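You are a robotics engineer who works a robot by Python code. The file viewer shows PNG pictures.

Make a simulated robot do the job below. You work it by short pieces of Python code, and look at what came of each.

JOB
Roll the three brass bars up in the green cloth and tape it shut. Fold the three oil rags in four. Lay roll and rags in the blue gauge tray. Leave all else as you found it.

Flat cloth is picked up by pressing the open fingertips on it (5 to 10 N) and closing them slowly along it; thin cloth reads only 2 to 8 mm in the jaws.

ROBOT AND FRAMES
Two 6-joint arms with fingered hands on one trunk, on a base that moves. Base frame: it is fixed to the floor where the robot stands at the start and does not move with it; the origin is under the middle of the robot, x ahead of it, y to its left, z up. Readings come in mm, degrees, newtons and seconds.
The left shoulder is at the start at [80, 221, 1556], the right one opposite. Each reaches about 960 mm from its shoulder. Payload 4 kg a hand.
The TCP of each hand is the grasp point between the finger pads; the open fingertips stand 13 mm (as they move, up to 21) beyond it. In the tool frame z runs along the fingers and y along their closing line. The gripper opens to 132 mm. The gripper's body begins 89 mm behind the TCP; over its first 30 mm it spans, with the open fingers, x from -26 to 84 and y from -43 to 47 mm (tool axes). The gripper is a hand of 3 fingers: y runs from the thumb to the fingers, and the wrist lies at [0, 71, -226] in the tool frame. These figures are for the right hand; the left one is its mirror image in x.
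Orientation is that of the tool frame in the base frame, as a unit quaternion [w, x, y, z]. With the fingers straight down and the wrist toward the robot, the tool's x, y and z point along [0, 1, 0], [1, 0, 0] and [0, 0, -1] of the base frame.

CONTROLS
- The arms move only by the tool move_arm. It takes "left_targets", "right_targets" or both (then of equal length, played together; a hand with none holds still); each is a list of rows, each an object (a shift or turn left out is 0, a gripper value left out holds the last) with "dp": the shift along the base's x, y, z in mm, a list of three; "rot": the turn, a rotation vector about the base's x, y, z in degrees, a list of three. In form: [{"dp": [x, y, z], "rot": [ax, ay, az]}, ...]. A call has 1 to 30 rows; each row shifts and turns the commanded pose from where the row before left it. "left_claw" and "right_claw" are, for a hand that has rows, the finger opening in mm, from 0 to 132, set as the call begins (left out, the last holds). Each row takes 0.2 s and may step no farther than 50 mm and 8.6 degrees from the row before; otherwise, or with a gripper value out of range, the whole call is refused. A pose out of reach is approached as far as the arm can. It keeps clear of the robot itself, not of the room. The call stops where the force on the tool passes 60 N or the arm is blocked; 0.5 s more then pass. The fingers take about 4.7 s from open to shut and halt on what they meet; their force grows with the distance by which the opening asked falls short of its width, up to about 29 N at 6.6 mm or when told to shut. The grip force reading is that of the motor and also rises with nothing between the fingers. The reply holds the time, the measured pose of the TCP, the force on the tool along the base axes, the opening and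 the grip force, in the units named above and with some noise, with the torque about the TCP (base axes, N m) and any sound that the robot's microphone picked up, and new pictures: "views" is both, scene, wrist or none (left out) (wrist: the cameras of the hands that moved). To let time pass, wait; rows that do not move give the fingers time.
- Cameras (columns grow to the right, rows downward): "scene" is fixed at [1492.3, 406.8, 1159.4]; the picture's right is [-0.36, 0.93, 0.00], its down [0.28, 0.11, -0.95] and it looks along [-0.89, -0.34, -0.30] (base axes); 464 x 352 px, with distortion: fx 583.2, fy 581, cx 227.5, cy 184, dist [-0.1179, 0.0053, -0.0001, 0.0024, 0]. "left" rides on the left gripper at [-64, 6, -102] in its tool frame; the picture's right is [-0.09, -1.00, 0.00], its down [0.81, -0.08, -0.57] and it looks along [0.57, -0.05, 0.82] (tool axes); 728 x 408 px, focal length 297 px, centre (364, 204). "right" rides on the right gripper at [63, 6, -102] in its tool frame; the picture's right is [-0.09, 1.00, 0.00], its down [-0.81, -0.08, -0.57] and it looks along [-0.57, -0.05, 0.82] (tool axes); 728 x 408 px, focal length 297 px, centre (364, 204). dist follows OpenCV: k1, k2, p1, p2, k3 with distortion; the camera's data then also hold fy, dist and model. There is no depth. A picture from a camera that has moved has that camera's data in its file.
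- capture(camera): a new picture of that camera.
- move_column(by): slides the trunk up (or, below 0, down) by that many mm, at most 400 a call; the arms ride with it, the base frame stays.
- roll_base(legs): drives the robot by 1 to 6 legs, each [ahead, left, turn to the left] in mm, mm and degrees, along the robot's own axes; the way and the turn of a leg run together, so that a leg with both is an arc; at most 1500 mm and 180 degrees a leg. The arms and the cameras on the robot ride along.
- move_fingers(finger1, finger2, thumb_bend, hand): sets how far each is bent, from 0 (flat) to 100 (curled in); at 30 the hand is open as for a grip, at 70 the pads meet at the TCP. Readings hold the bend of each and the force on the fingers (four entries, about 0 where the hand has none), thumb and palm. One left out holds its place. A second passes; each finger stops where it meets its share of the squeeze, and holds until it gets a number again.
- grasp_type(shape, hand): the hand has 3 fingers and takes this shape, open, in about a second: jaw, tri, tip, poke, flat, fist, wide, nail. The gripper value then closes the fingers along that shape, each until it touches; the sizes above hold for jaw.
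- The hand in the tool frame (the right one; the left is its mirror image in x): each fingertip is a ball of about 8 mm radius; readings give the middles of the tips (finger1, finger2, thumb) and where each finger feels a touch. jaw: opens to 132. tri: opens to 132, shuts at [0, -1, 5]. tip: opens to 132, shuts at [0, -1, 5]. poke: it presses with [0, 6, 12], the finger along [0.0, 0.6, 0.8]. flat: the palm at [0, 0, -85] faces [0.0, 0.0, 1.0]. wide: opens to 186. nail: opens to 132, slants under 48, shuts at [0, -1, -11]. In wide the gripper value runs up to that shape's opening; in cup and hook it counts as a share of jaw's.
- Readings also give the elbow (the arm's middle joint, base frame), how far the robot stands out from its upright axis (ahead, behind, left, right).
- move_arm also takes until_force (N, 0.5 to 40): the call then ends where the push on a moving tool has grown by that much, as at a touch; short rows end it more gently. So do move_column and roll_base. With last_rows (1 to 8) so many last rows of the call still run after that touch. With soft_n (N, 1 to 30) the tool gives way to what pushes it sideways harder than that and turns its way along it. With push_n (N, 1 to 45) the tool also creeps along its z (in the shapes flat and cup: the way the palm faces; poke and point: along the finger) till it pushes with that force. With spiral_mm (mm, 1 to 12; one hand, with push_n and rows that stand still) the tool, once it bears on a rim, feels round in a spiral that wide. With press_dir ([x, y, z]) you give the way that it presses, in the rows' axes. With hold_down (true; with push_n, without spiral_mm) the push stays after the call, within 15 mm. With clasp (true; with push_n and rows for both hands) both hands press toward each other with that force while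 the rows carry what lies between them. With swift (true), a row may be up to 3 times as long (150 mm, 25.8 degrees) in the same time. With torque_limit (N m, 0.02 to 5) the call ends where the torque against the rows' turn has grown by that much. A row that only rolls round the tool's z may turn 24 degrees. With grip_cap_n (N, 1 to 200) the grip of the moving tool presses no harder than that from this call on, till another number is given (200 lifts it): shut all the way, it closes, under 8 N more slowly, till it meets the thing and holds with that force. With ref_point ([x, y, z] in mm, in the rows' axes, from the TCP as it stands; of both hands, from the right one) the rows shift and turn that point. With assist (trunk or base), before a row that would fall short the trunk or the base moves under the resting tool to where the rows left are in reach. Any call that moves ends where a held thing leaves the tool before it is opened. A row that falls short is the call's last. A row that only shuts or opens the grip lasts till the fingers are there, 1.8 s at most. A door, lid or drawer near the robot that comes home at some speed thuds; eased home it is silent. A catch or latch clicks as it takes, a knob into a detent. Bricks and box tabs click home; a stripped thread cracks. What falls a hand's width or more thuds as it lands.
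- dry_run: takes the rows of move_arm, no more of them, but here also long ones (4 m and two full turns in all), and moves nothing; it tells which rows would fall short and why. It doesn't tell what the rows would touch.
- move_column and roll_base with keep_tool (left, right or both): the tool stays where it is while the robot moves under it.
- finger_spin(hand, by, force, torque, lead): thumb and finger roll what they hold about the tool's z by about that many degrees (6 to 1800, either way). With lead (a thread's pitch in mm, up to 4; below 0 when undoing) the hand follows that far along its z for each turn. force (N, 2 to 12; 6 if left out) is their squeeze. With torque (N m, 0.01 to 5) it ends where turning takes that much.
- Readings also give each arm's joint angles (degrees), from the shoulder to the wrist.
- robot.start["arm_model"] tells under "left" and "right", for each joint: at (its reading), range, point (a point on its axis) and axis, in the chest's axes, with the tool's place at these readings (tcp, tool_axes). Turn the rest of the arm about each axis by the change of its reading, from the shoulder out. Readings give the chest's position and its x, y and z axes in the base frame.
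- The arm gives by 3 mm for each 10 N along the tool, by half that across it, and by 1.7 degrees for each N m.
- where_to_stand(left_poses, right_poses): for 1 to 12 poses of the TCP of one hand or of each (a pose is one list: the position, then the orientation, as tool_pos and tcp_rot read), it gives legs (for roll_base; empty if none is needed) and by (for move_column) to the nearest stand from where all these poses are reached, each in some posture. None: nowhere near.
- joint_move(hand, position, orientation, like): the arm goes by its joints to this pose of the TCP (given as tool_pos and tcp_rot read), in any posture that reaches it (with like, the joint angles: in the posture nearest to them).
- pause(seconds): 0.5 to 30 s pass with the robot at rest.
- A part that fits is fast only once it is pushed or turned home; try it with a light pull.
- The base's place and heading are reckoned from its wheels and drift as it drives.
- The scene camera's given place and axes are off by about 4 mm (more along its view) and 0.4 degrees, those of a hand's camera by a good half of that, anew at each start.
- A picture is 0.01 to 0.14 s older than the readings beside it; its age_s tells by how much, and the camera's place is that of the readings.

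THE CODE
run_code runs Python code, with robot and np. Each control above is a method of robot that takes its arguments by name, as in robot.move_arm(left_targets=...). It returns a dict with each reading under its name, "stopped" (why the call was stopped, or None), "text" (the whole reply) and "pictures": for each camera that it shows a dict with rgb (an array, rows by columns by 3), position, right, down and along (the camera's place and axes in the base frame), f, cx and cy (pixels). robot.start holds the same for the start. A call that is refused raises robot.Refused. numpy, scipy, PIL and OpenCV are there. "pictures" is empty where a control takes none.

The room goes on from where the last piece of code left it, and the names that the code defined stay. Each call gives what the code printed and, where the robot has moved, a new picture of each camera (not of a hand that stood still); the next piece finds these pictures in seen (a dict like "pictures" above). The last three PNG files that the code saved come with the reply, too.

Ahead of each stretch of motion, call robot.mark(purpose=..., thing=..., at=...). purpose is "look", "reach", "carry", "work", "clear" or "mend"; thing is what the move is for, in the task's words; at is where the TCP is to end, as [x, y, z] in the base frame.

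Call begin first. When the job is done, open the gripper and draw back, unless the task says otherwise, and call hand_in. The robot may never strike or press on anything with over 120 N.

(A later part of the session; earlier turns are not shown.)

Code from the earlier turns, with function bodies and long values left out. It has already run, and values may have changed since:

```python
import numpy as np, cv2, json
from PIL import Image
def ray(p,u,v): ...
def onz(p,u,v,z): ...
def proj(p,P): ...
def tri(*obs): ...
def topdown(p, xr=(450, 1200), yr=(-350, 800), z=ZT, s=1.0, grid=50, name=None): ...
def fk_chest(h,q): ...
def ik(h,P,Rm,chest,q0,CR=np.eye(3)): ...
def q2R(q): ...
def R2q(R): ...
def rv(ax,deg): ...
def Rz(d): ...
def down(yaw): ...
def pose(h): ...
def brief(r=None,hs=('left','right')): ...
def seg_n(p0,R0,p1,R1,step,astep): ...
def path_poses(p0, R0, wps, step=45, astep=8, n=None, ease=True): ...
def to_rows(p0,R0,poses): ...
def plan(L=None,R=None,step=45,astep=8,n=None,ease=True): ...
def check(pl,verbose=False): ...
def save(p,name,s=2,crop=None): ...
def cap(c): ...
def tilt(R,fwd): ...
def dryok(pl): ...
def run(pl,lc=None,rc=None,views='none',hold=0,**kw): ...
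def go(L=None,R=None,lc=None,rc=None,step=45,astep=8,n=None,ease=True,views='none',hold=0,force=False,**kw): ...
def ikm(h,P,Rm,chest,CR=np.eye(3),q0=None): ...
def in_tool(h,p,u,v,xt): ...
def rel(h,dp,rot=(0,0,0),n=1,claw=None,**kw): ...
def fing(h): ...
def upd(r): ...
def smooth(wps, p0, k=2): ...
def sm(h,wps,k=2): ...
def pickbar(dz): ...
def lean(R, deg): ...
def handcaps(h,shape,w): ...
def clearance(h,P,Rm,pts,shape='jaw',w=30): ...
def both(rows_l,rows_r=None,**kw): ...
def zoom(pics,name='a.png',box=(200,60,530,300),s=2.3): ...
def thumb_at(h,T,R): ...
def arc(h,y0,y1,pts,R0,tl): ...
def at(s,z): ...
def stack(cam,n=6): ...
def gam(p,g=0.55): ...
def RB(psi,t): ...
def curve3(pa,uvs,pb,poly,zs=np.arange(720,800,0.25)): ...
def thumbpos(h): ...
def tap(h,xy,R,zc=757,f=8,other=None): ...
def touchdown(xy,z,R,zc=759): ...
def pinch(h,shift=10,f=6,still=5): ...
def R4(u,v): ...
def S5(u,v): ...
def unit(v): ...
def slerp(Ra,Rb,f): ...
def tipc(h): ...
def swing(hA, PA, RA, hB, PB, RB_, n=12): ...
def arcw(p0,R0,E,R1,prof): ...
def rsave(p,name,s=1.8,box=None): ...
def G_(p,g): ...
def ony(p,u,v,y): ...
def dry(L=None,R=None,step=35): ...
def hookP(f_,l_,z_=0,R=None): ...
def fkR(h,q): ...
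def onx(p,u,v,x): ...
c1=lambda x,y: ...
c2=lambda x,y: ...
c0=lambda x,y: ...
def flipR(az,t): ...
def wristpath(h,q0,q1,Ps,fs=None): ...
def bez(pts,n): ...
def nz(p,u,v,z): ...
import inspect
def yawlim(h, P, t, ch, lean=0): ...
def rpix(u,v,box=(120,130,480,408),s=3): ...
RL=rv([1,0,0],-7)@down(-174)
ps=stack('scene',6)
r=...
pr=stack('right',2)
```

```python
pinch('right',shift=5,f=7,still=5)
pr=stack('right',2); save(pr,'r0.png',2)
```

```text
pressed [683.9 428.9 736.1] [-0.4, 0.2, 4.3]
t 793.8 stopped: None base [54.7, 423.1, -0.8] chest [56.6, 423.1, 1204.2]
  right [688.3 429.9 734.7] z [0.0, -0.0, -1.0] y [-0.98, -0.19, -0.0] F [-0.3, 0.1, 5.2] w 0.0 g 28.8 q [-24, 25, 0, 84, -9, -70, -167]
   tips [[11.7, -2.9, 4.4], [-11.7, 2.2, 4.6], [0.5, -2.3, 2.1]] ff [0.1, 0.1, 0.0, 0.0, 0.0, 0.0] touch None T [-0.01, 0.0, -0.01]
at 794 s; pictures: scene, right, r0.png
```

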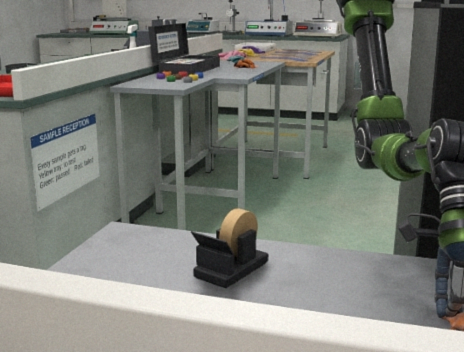

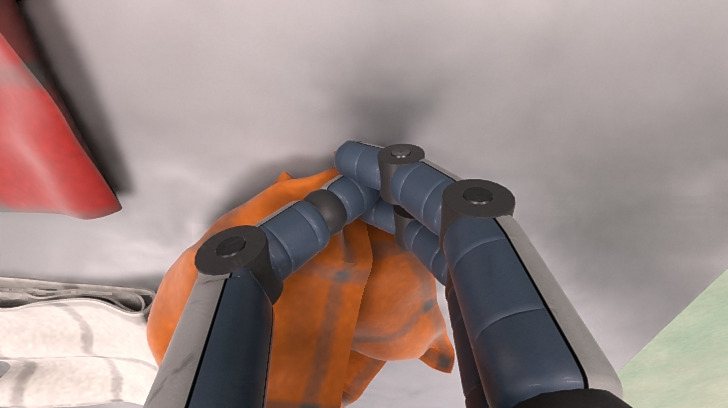

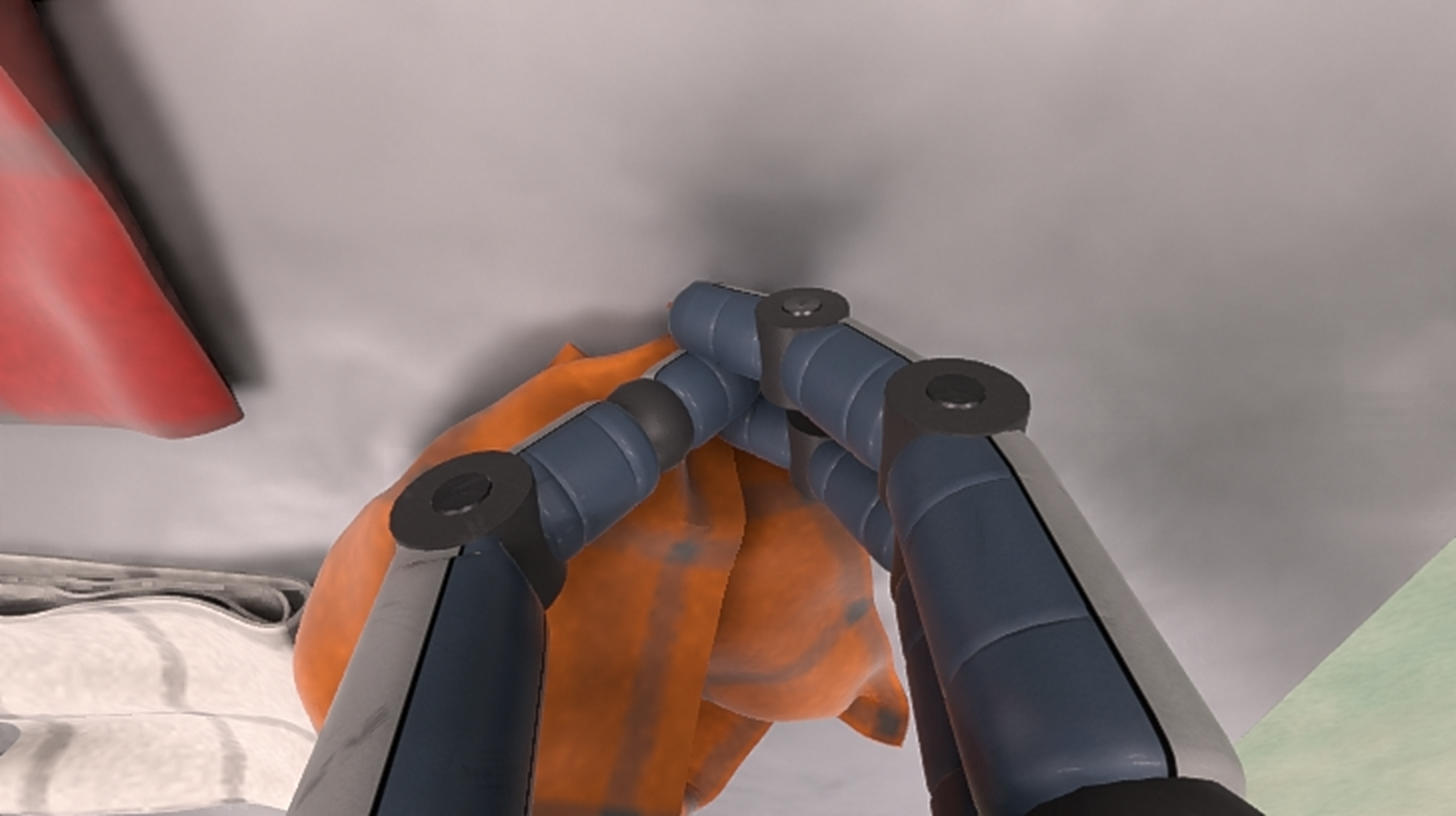

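```python
r=go(R=[([688,424,755],down(189)),([689,410,785],down(186))],step=12,hold=1); brief(r,['right']); fing('right')
pr=stack('right',2); save(pr,'r0.png',2); ps=stack('scene',6); save(ps,'s.png',8,crop=(384,260,464,345))
```

```text
t 795.5 stopped: None base [54.7, 423.1, -0.8] chest [57.1, 423.1, 1204.2]
  right [689.4 409.5 784.4] z [0.01, 0.0, -1.0] y [-0.99, -0.11, -0.01] F [-0.1, -0.2, 0.7] w 0.0 g 28.7 q [-23, 27, 0, 91, -11, -78, -165]
   tips [[11.5, -4.8, 3.2], [-11.7, 2.2, 4.6], [-0.1, -1.3, 1.8]] ff [0.0, 0.1, 0.0, 0.1, 0.0, 0.1] touch None T [0.0, -0.01, -0.04]
at 795 s; pictures: scene, right, r0.png, s.png
```

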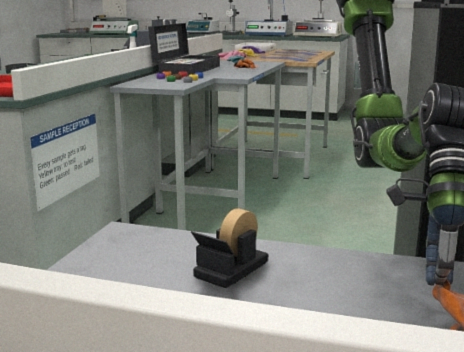

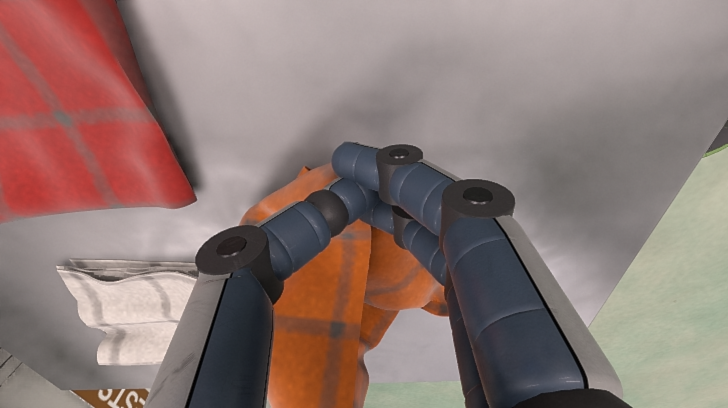

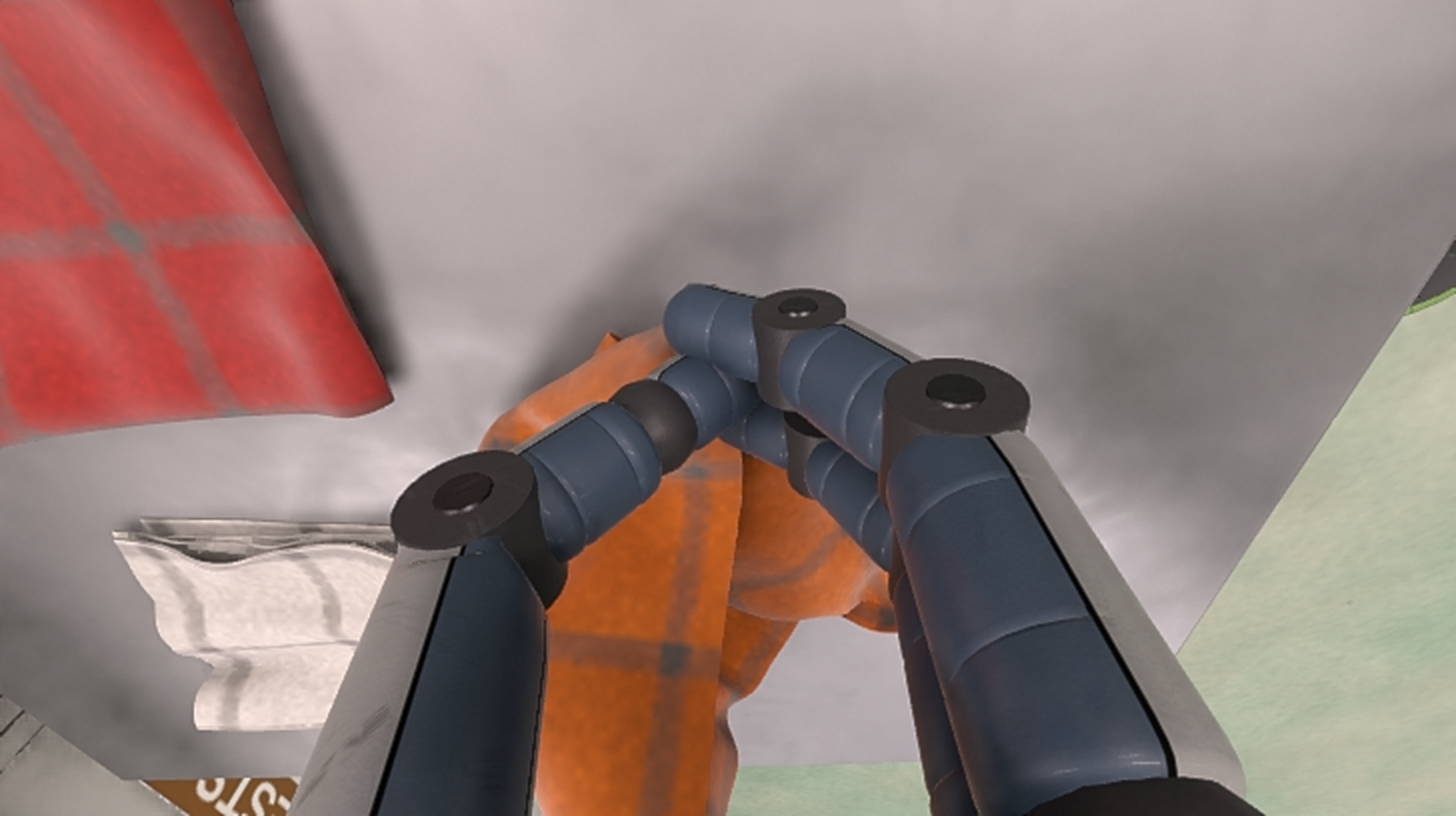

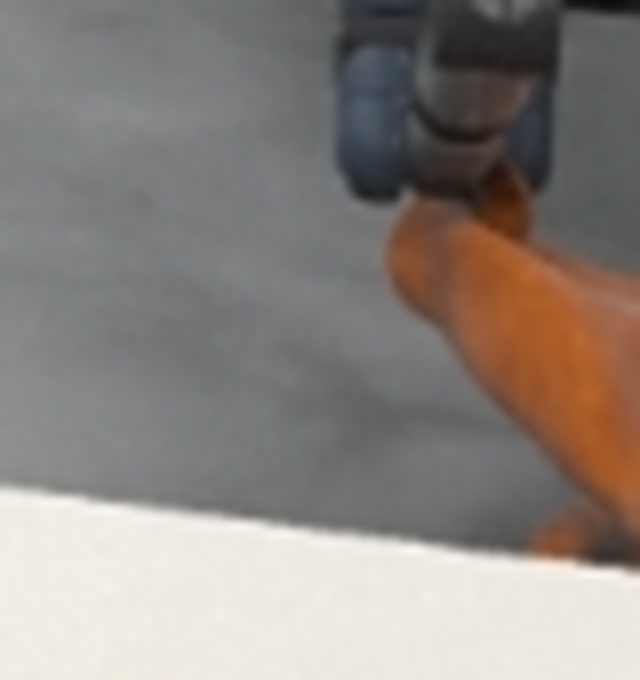

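```python
L=[([700,553,872],rv([1,0,0],-6)@down(-174)),([708,550,920],rv([1,0,0],-3)@tilt(down(-174),3)),([735,548,985],tilt(down(-174),6))]
R=[([696,376,850],down(182)),([708,357,920],tilt(down(180),3)),([735,354,985],tilt(down(179),6))]
print(dry(L,R))
r=go(L=L,R=R,step=12,hold=4); brief(r); fing('left'); fing('right')
pr=stack('right',3); pl=stack('left',3); save(pr,'r0.png',2); save(pl,'l.png',2); ps=stack('scene',6); save(ps,'s.png',5,crop=(320,140,464,345))
```

```text
(8, [])
  >> ['left_mean force: [0.27, 0.54, -0.61]', 'right_mean force: [0.18, 0.18, 0.42]']
t 800.3 stopped: None base [54.7, 423.1, -0.8] chest [57.7, 422.9, 1204.2]
  left [735.4 547.7 984.3] z [0.1, -0.01, -0.99] y [-0.99, -0.11, -0.1] F [0.4, 0.6, -0.5] w 0.0 g 28.7 q [-11, 42, 0, 102, -12, -99, -169]
  right [735.1 354.1 984.5] z [0.09, 0.0, -1.0] y [-1.0, 0.02, -0.09] F [0.2, 0.2, 0.7] w 0.0 g 29.0 q [-17, 44, 0, 97, -12, -97, -168]
   tips [[-11.8, 5.7, 5.4], [12.6, 0.2, 4.8], [0.2, -6.8, 2.8]] ff [0.1, 0.0, 0.1, 0.0, 0.0, 0.0] touch None T [-0.11, 0.06, -0.03]
   tips [[11.5, -4.8, 3.2], [-11.7, 2.2, 4.6], [-0.5, -0.6, 1.0]] ff [0.0, 0.0, 0.1, 0.1, 0.1, 0.0] touch None T [-0.05, 0.04, -0.04]
at 802 s; pictures: scene, right, left, r0.png, l.png, s.png
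```

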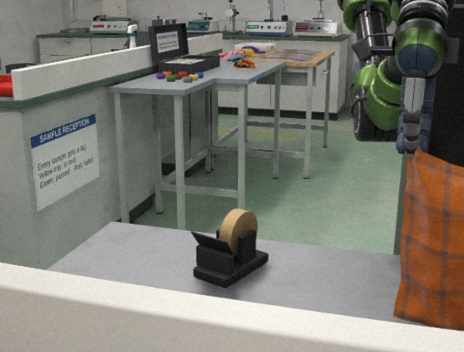

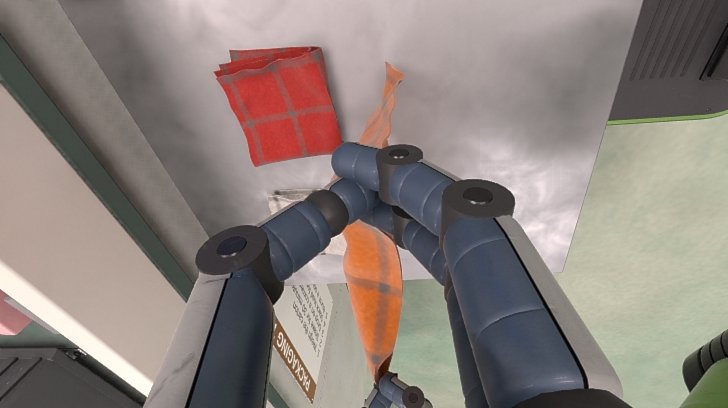

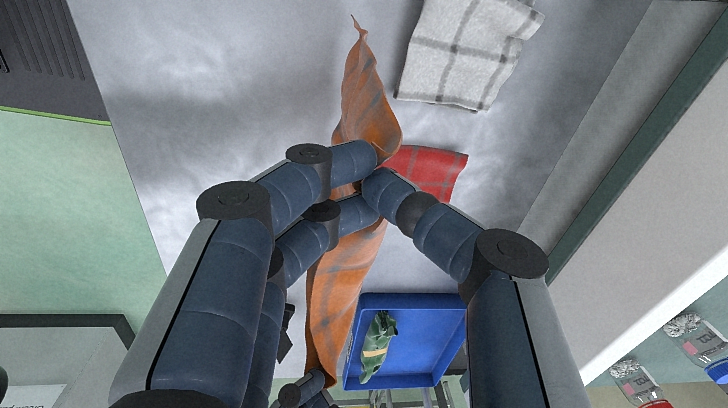

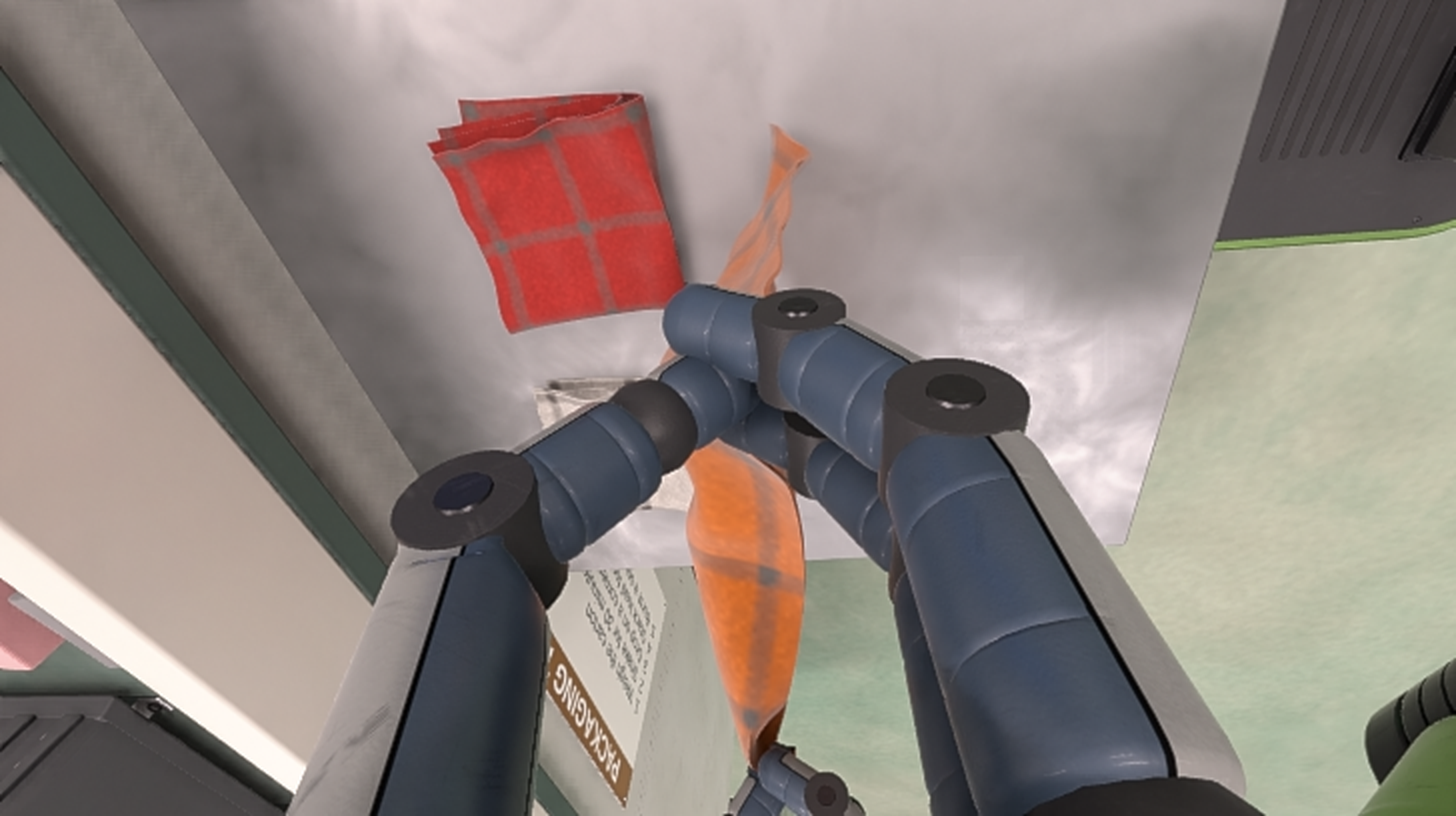

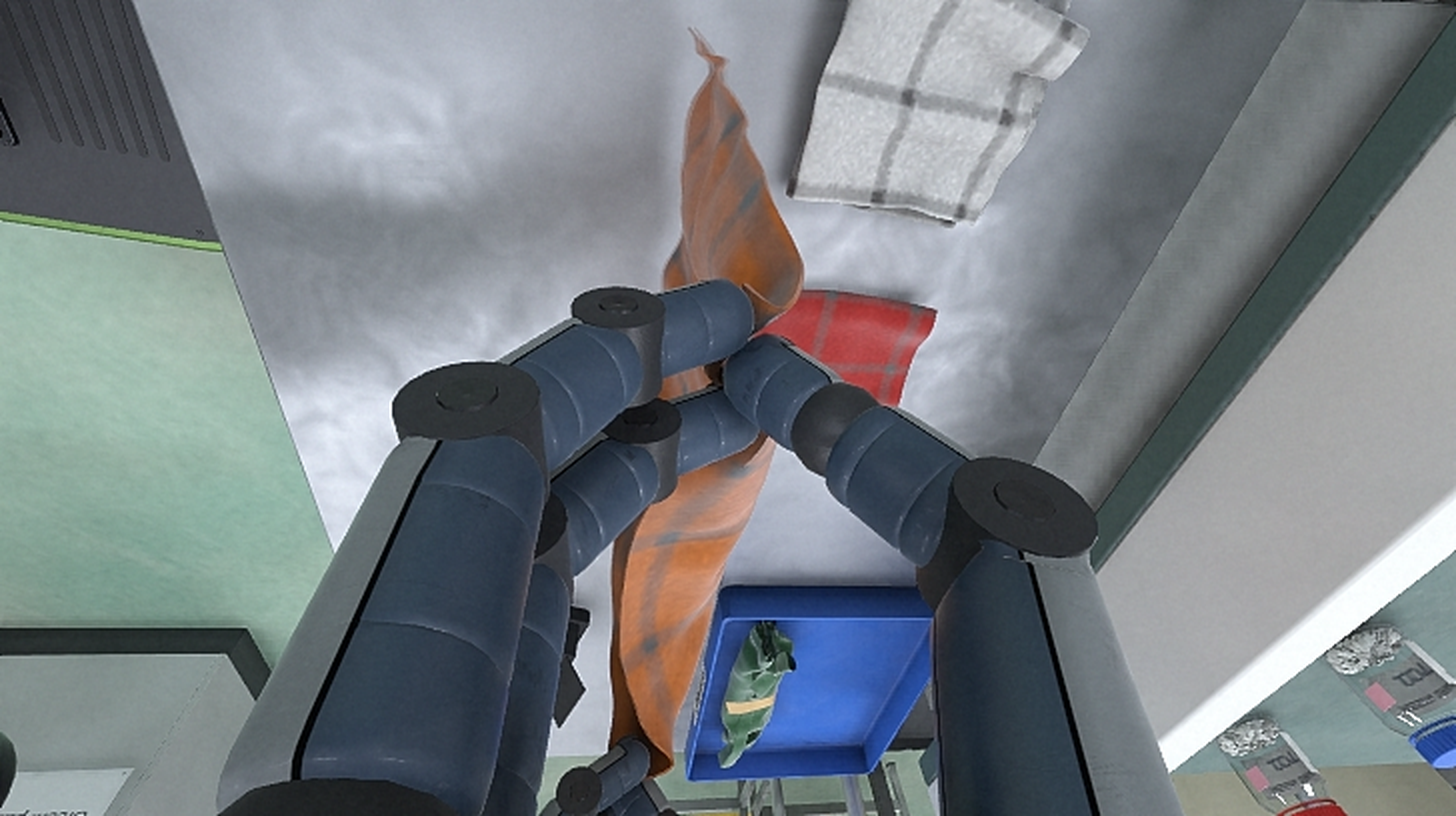

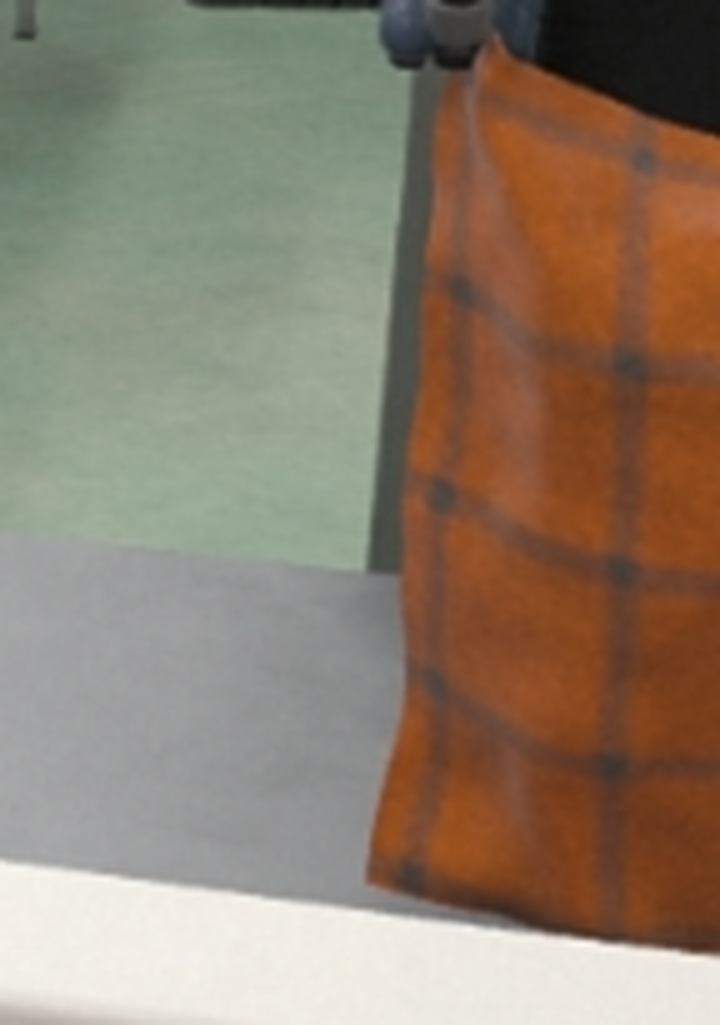

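```python
def sp(u,v): return (320+u/5-0.4,140+v/5-0.4)
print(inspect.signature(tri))
for nm,uv in dict(bot=(368,882),top=(497,38),c1=(460,292),c2=(440,495),c3=(432,685),c4=(412,875),d0=(643,157),d1=(628,365),d2=(622,570),d3=(612,767)).items():
    print(nm,[np.round(onx(ps,*sp(*uv),x)).tolist() for x in (725,740)])
print('right cam bottom corner',[np.round(onz(pr,386,62,z)).tolist() for z in (735,745,755)])
print('left cam bottom corner',[np.round(onz(pl,350,14,z)).tolist() for z in (735,745,755)])
```

```text
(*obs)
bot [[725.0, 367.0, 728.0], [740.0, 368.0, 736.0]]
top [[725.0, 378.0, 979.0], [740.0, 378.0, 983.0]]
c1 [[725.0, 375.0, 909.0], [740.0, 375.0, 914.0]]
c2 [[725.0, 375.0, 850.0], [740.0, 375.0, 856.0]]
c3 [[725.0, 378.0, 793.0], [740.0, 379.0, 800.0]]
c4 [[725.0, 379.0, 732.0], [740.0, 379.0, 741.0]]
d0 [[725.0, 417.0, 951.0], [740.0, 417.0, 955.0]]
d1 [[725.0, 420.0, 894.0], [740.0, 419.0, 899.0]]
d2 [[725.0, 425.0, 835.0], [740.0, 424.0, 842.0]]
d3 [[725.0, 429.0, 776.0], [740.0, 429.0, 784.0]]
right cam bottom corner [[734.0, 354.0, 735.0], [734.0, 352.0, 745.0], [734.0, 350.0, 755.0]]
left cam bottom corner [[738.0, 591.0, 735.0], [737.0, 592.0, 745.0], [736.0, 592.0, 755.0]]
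at 802 s; pictures: none, as the robot has not moved
```

```python
robot.mark(purpose='work',thing='orange oil rag',at=[640,555,852])
W=[(768,984,7,203),(762,968,8,206),(722,930,9,208),(680,890,9,208),(640,853,6,208)]
yc=451
L=[([x,yc+w/2,z],tilt(down(-175),t)) for x,z,t,w in W]; R=[([x,yc-w/2,z],tilt(down(179),t)) for x,z,t,w in W]
print(dry(L,R))
r=go(L=L,R=R,step=11,hold=2); brief(r)
pr=stack('right',3); pl=stack('left',3); save(pr,'r0.png',2); save(pl,'l.png',2)
a=topdown(pl,(600,820),(300,620),z=723,s=3,grid=20); b=topdown(pr,(600,820),(300,620),z=723,s=3,grid=20)
Image.fromarray(np.hstack([a,b])).save('td.png')
```

```text
(8, [])
  >> ['left_mean force: [0.29, 0.66, -0.46]', 'right_mean force: [-0.19, 0.09, 0.63]']
t 806.5 stopped: None base [54.7, 423.1, -0.8] chest [56.5, 422.9, 1204.2]
  left [639.4 555.2 852.9] z [0.11, 0.0, -0.99] y [-0.99, -0.09, -0.11] F [0.2, 0.5, -0.3] w 0.0 g 29.3 q [-12, 17, 0, 117, -13, -90, -167]
  right [639.4 347.2 853.2] z [0.11, -0.0, -0.99] y [-0.99, 0.01, -0.11] F [-0.2, -0.2, 1.0] w 0.0 g 29.3 q [-20, 20, 0, 114, -15, -89, -165]
at 807 s; pictures: scene, right, left, r0.png, l.png, td.png
```

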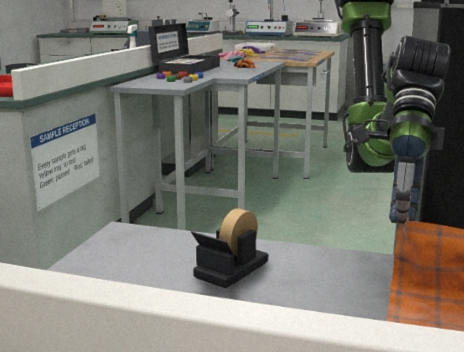

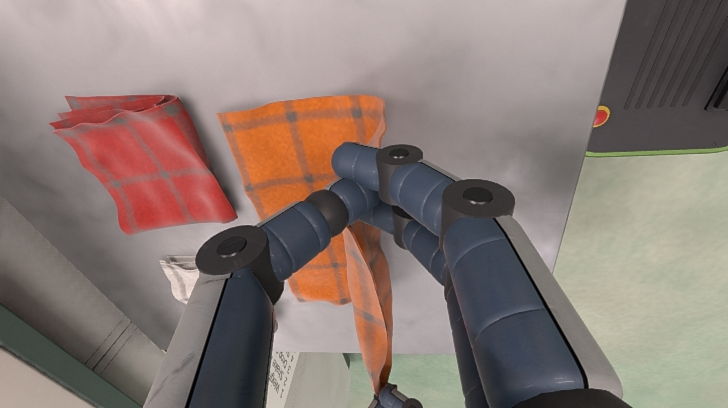

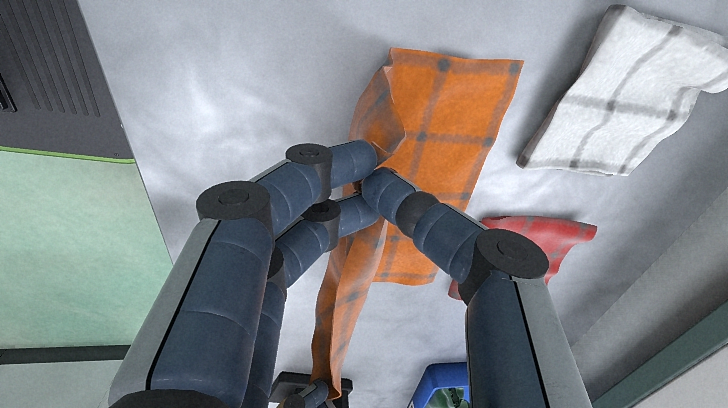

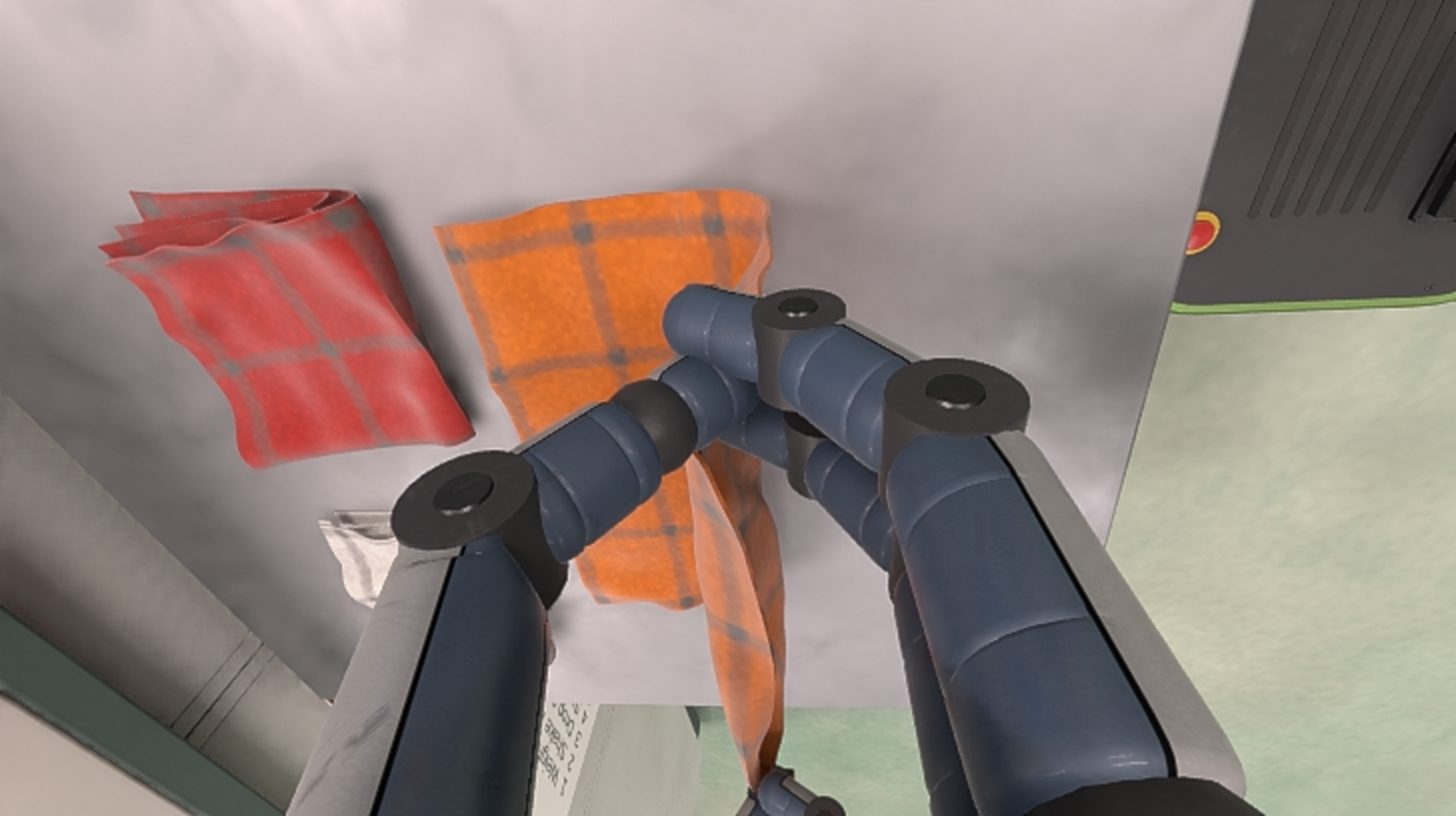

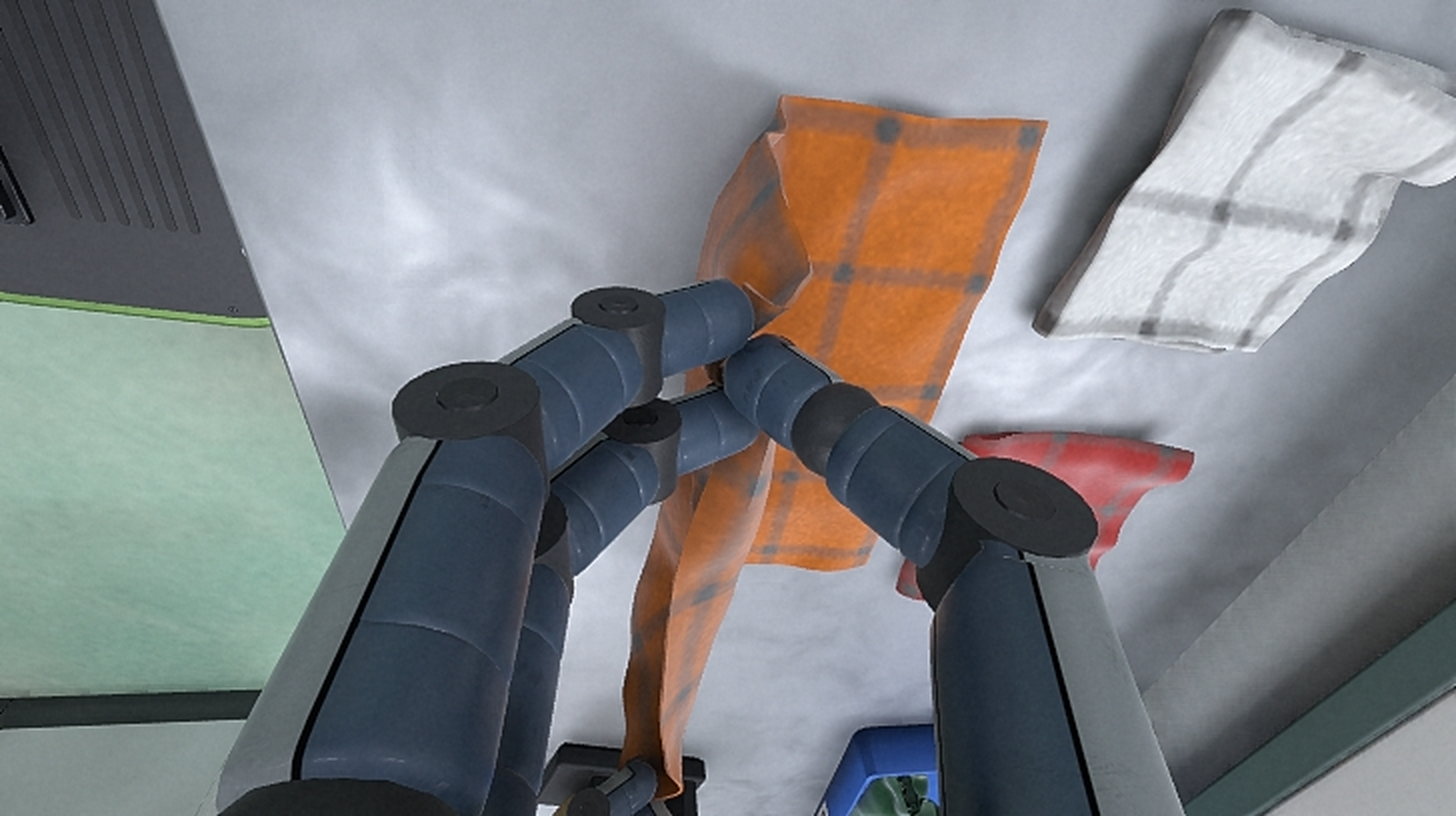

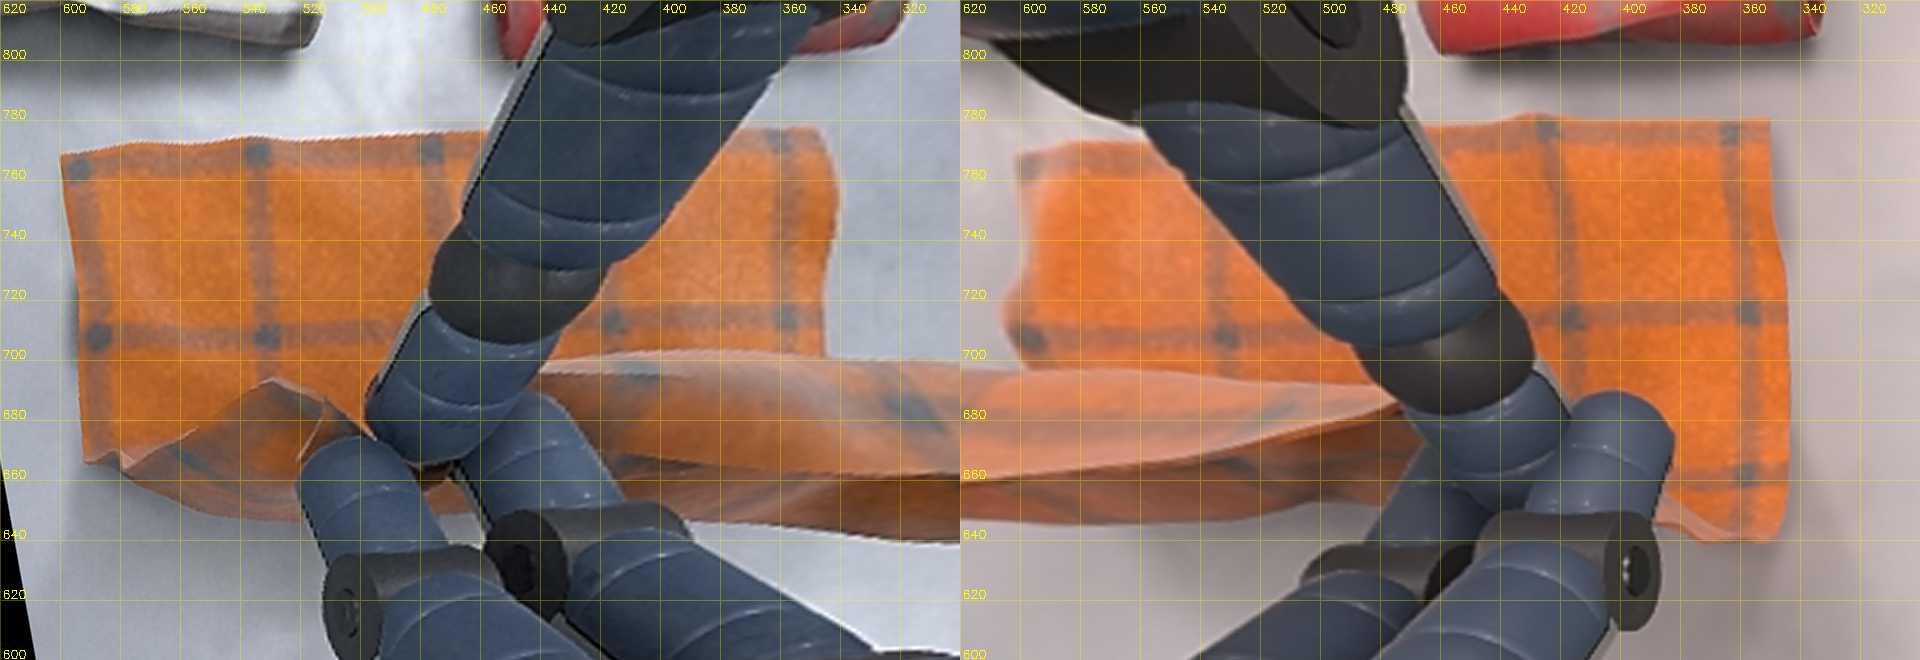

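```python
robot.mark(purpose='work',thing='orange oil rag',at=[763,564,746])
W=[(670,848,4,0.2),(705,830,1,0.45),(740,798,-2,0.7),(761,767,-4,0.9),(768,746,-5,1.0)]
L=[([x-5*k,555+8*k,z],tilt(down(-175),t)) for x,z,t,k in W]; R=[([x+4*k,347+5*k,z],tilt(down(179),t)) for x,z,t,k in W]
print(dry(L,R))
r=go(L=L,R=R,step=10,hold=2); brief(r)
pr=stack('right',3); pl=stack('left',3); save(pr,'r0.png',2); save(pl,'l.png',2)
a=topdown(pl,(620,820),(300,620),z=728,s=3,grid=20); b=topdown(pr,(620,820),(300,620),z=728,s=3,grid=20)
Image.fromarray(np.hstack([a,b])).save('td.png')
```

```text
(7, [])
  >> ['left_mean force: [0.16, -0.17, -0.19]', 'right_mean force: [0.12, 0.56, 0.97]']
t 811.3 stopped: None base [54.7, 423.1, -0.8] chest [57.8, 422.9, 1204.1]
  left [763.4 563.  745.9] z [-0.09, -0.0, -1.0] y [-0.99, -0.09, 0.09] F [0.0, -0.2, 0.0] w 0.0 g 29.0 q [-8, 34, 0, 73, -8, -73, -167]
  right [773.1 351.1 745.7] z [-0.09, -0.0, -1.0] y [-1.0, 0.02, 0.09] F [0.0, 0.5, 1.0] w 0.0 g 29.3 q [-15, 39, 0, 64, -10, -70, -164]
at 811 s; pictures: scene, right, left, r0.png, l.png, td.png
```

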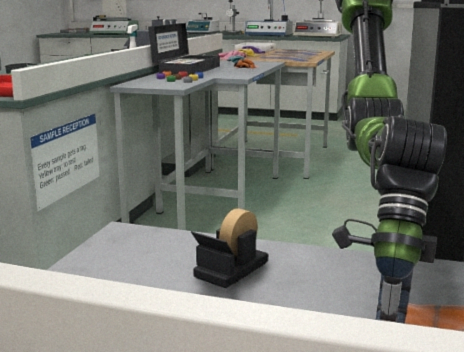

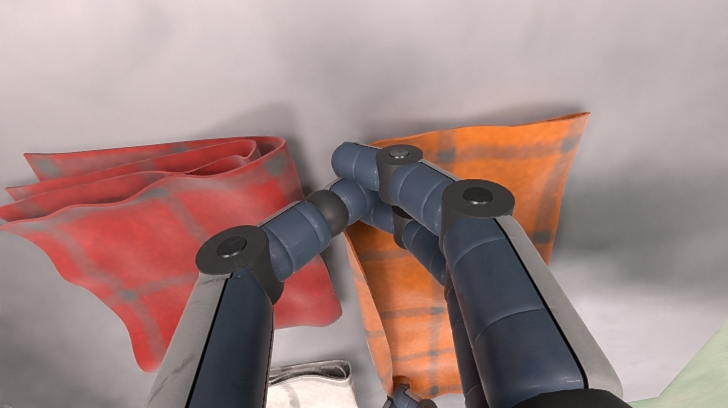

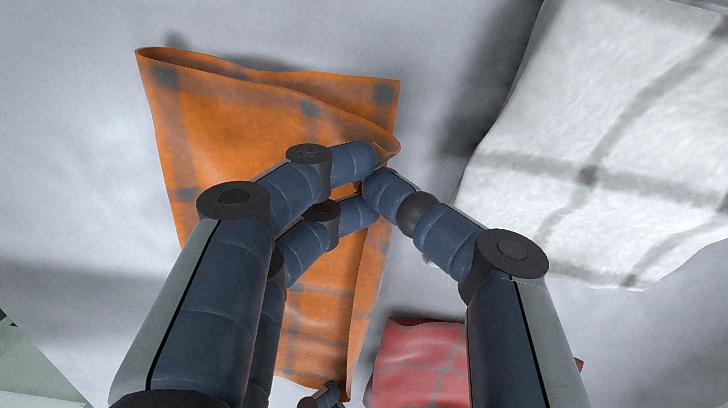

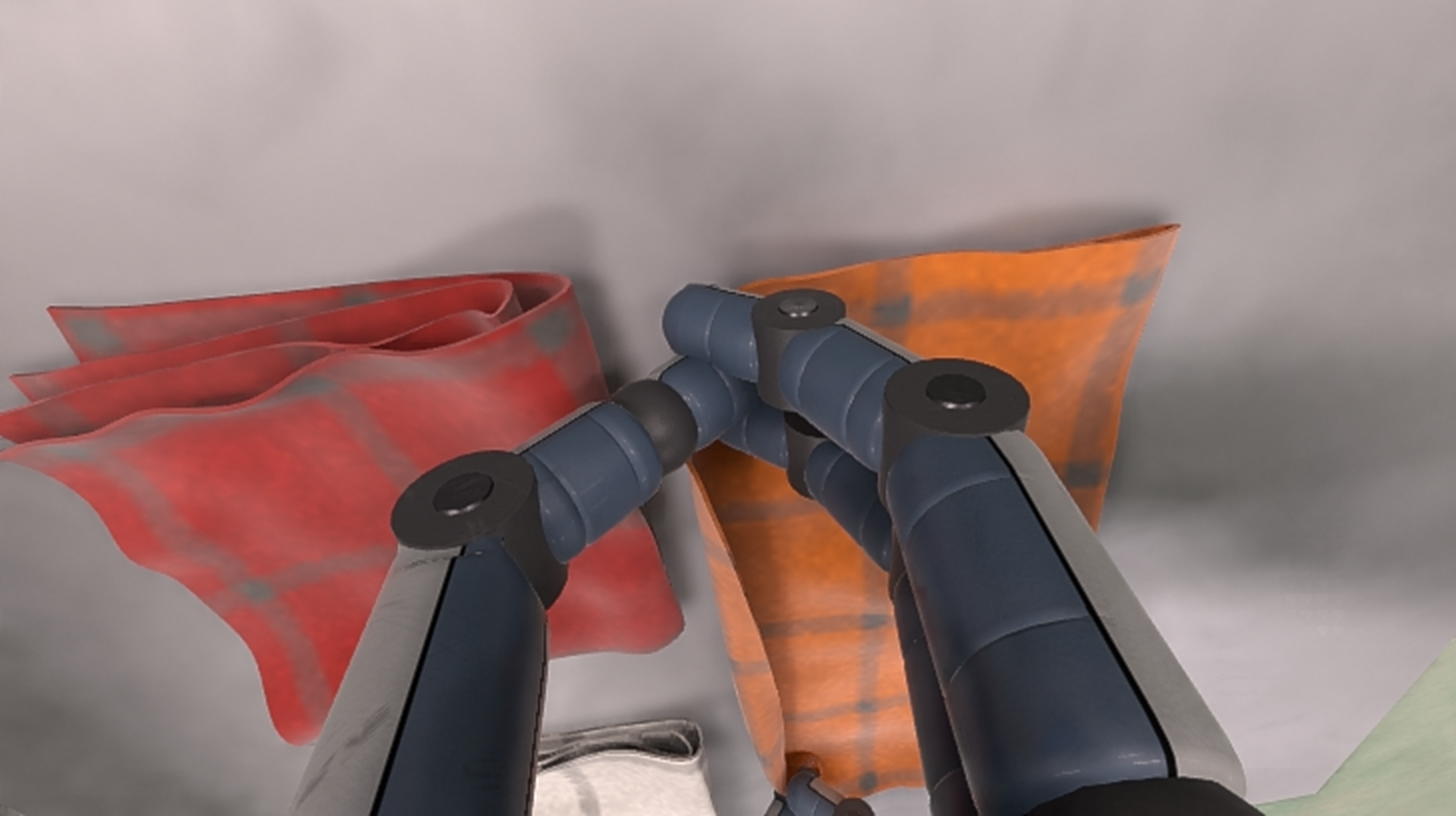

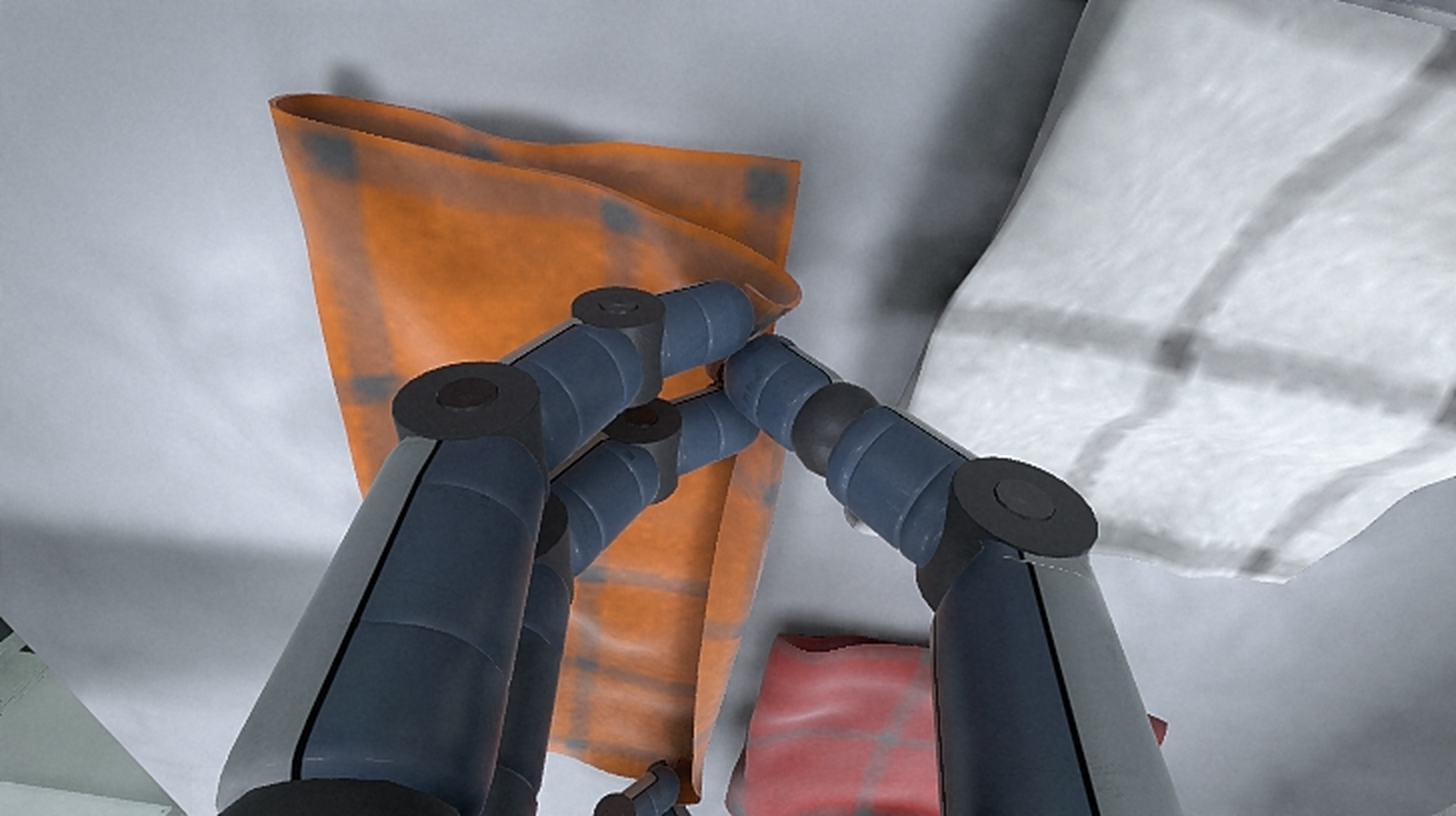

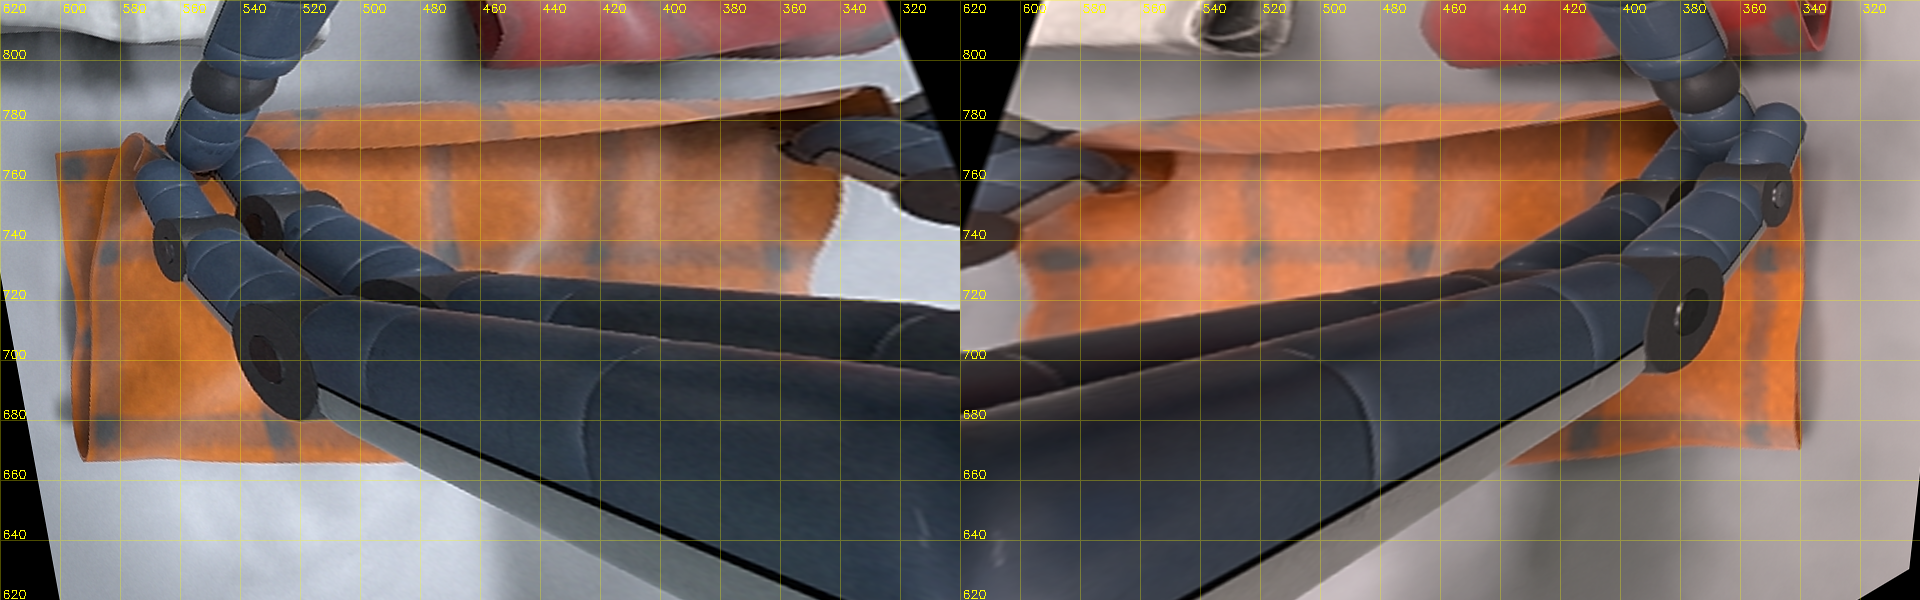

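```python
W=[(745,778,-5),(705,812,-4),(672,822,-4),(688,808,-7),(718,782,-11),(740,758,-14),(747,746,-14)]
L=[([x-5,564,z],tilt(down(-175),t)) for x,z,t in W]; R=[([x+4,352,z],tilt(down(179),t)) for x,z,t in W]
print(dry(L,R))
r=go(L=L,R=R,step=12,hold=2); brief(r)
pr=stack('right',3); pl=stack('left',3); save(pr,'r0.png',2); save(pl,'l.png',2)
a=topdown(pl,(620,820),(300,620),z=728,s=3,grid=20); b=topdown(pr,(620,820),(300,620),z=728,s=3,grid=20)
Image.fromarray(np.hstack([a,b])).save('td.png')
```

```text
(8, [])
  >> ['left_mean force: [0.28, -0.64, 0.31]', 'right_mean force: [0.33, 1.06, 1.54]']
t 816.0 stopped: None base [54.7, 423.1, -0.8] chest [57.9, 422.9, 1204.1]
  left [741.7 564.  746.5] z [-0.24, 0.01, -0.97] y [-0.97, -0.09, 0.24] F [0.2, -0.7, 0.2] w 0.0 g 28.5 q [-8, 37, 0, 69, -7, -81, -168]
  right [751.1 352.1 745.7] z [-0.25, 0.01, -0.97] y [-0.97, 0.02, 0.25] F [0.1, 1.1, 1.8] w 0.0 g 29.2 q [-15, 42, 0, 60, -7, -77, -165]
at 816 s; pictures: scene, right, left, r0.png, l.png, td.png
```

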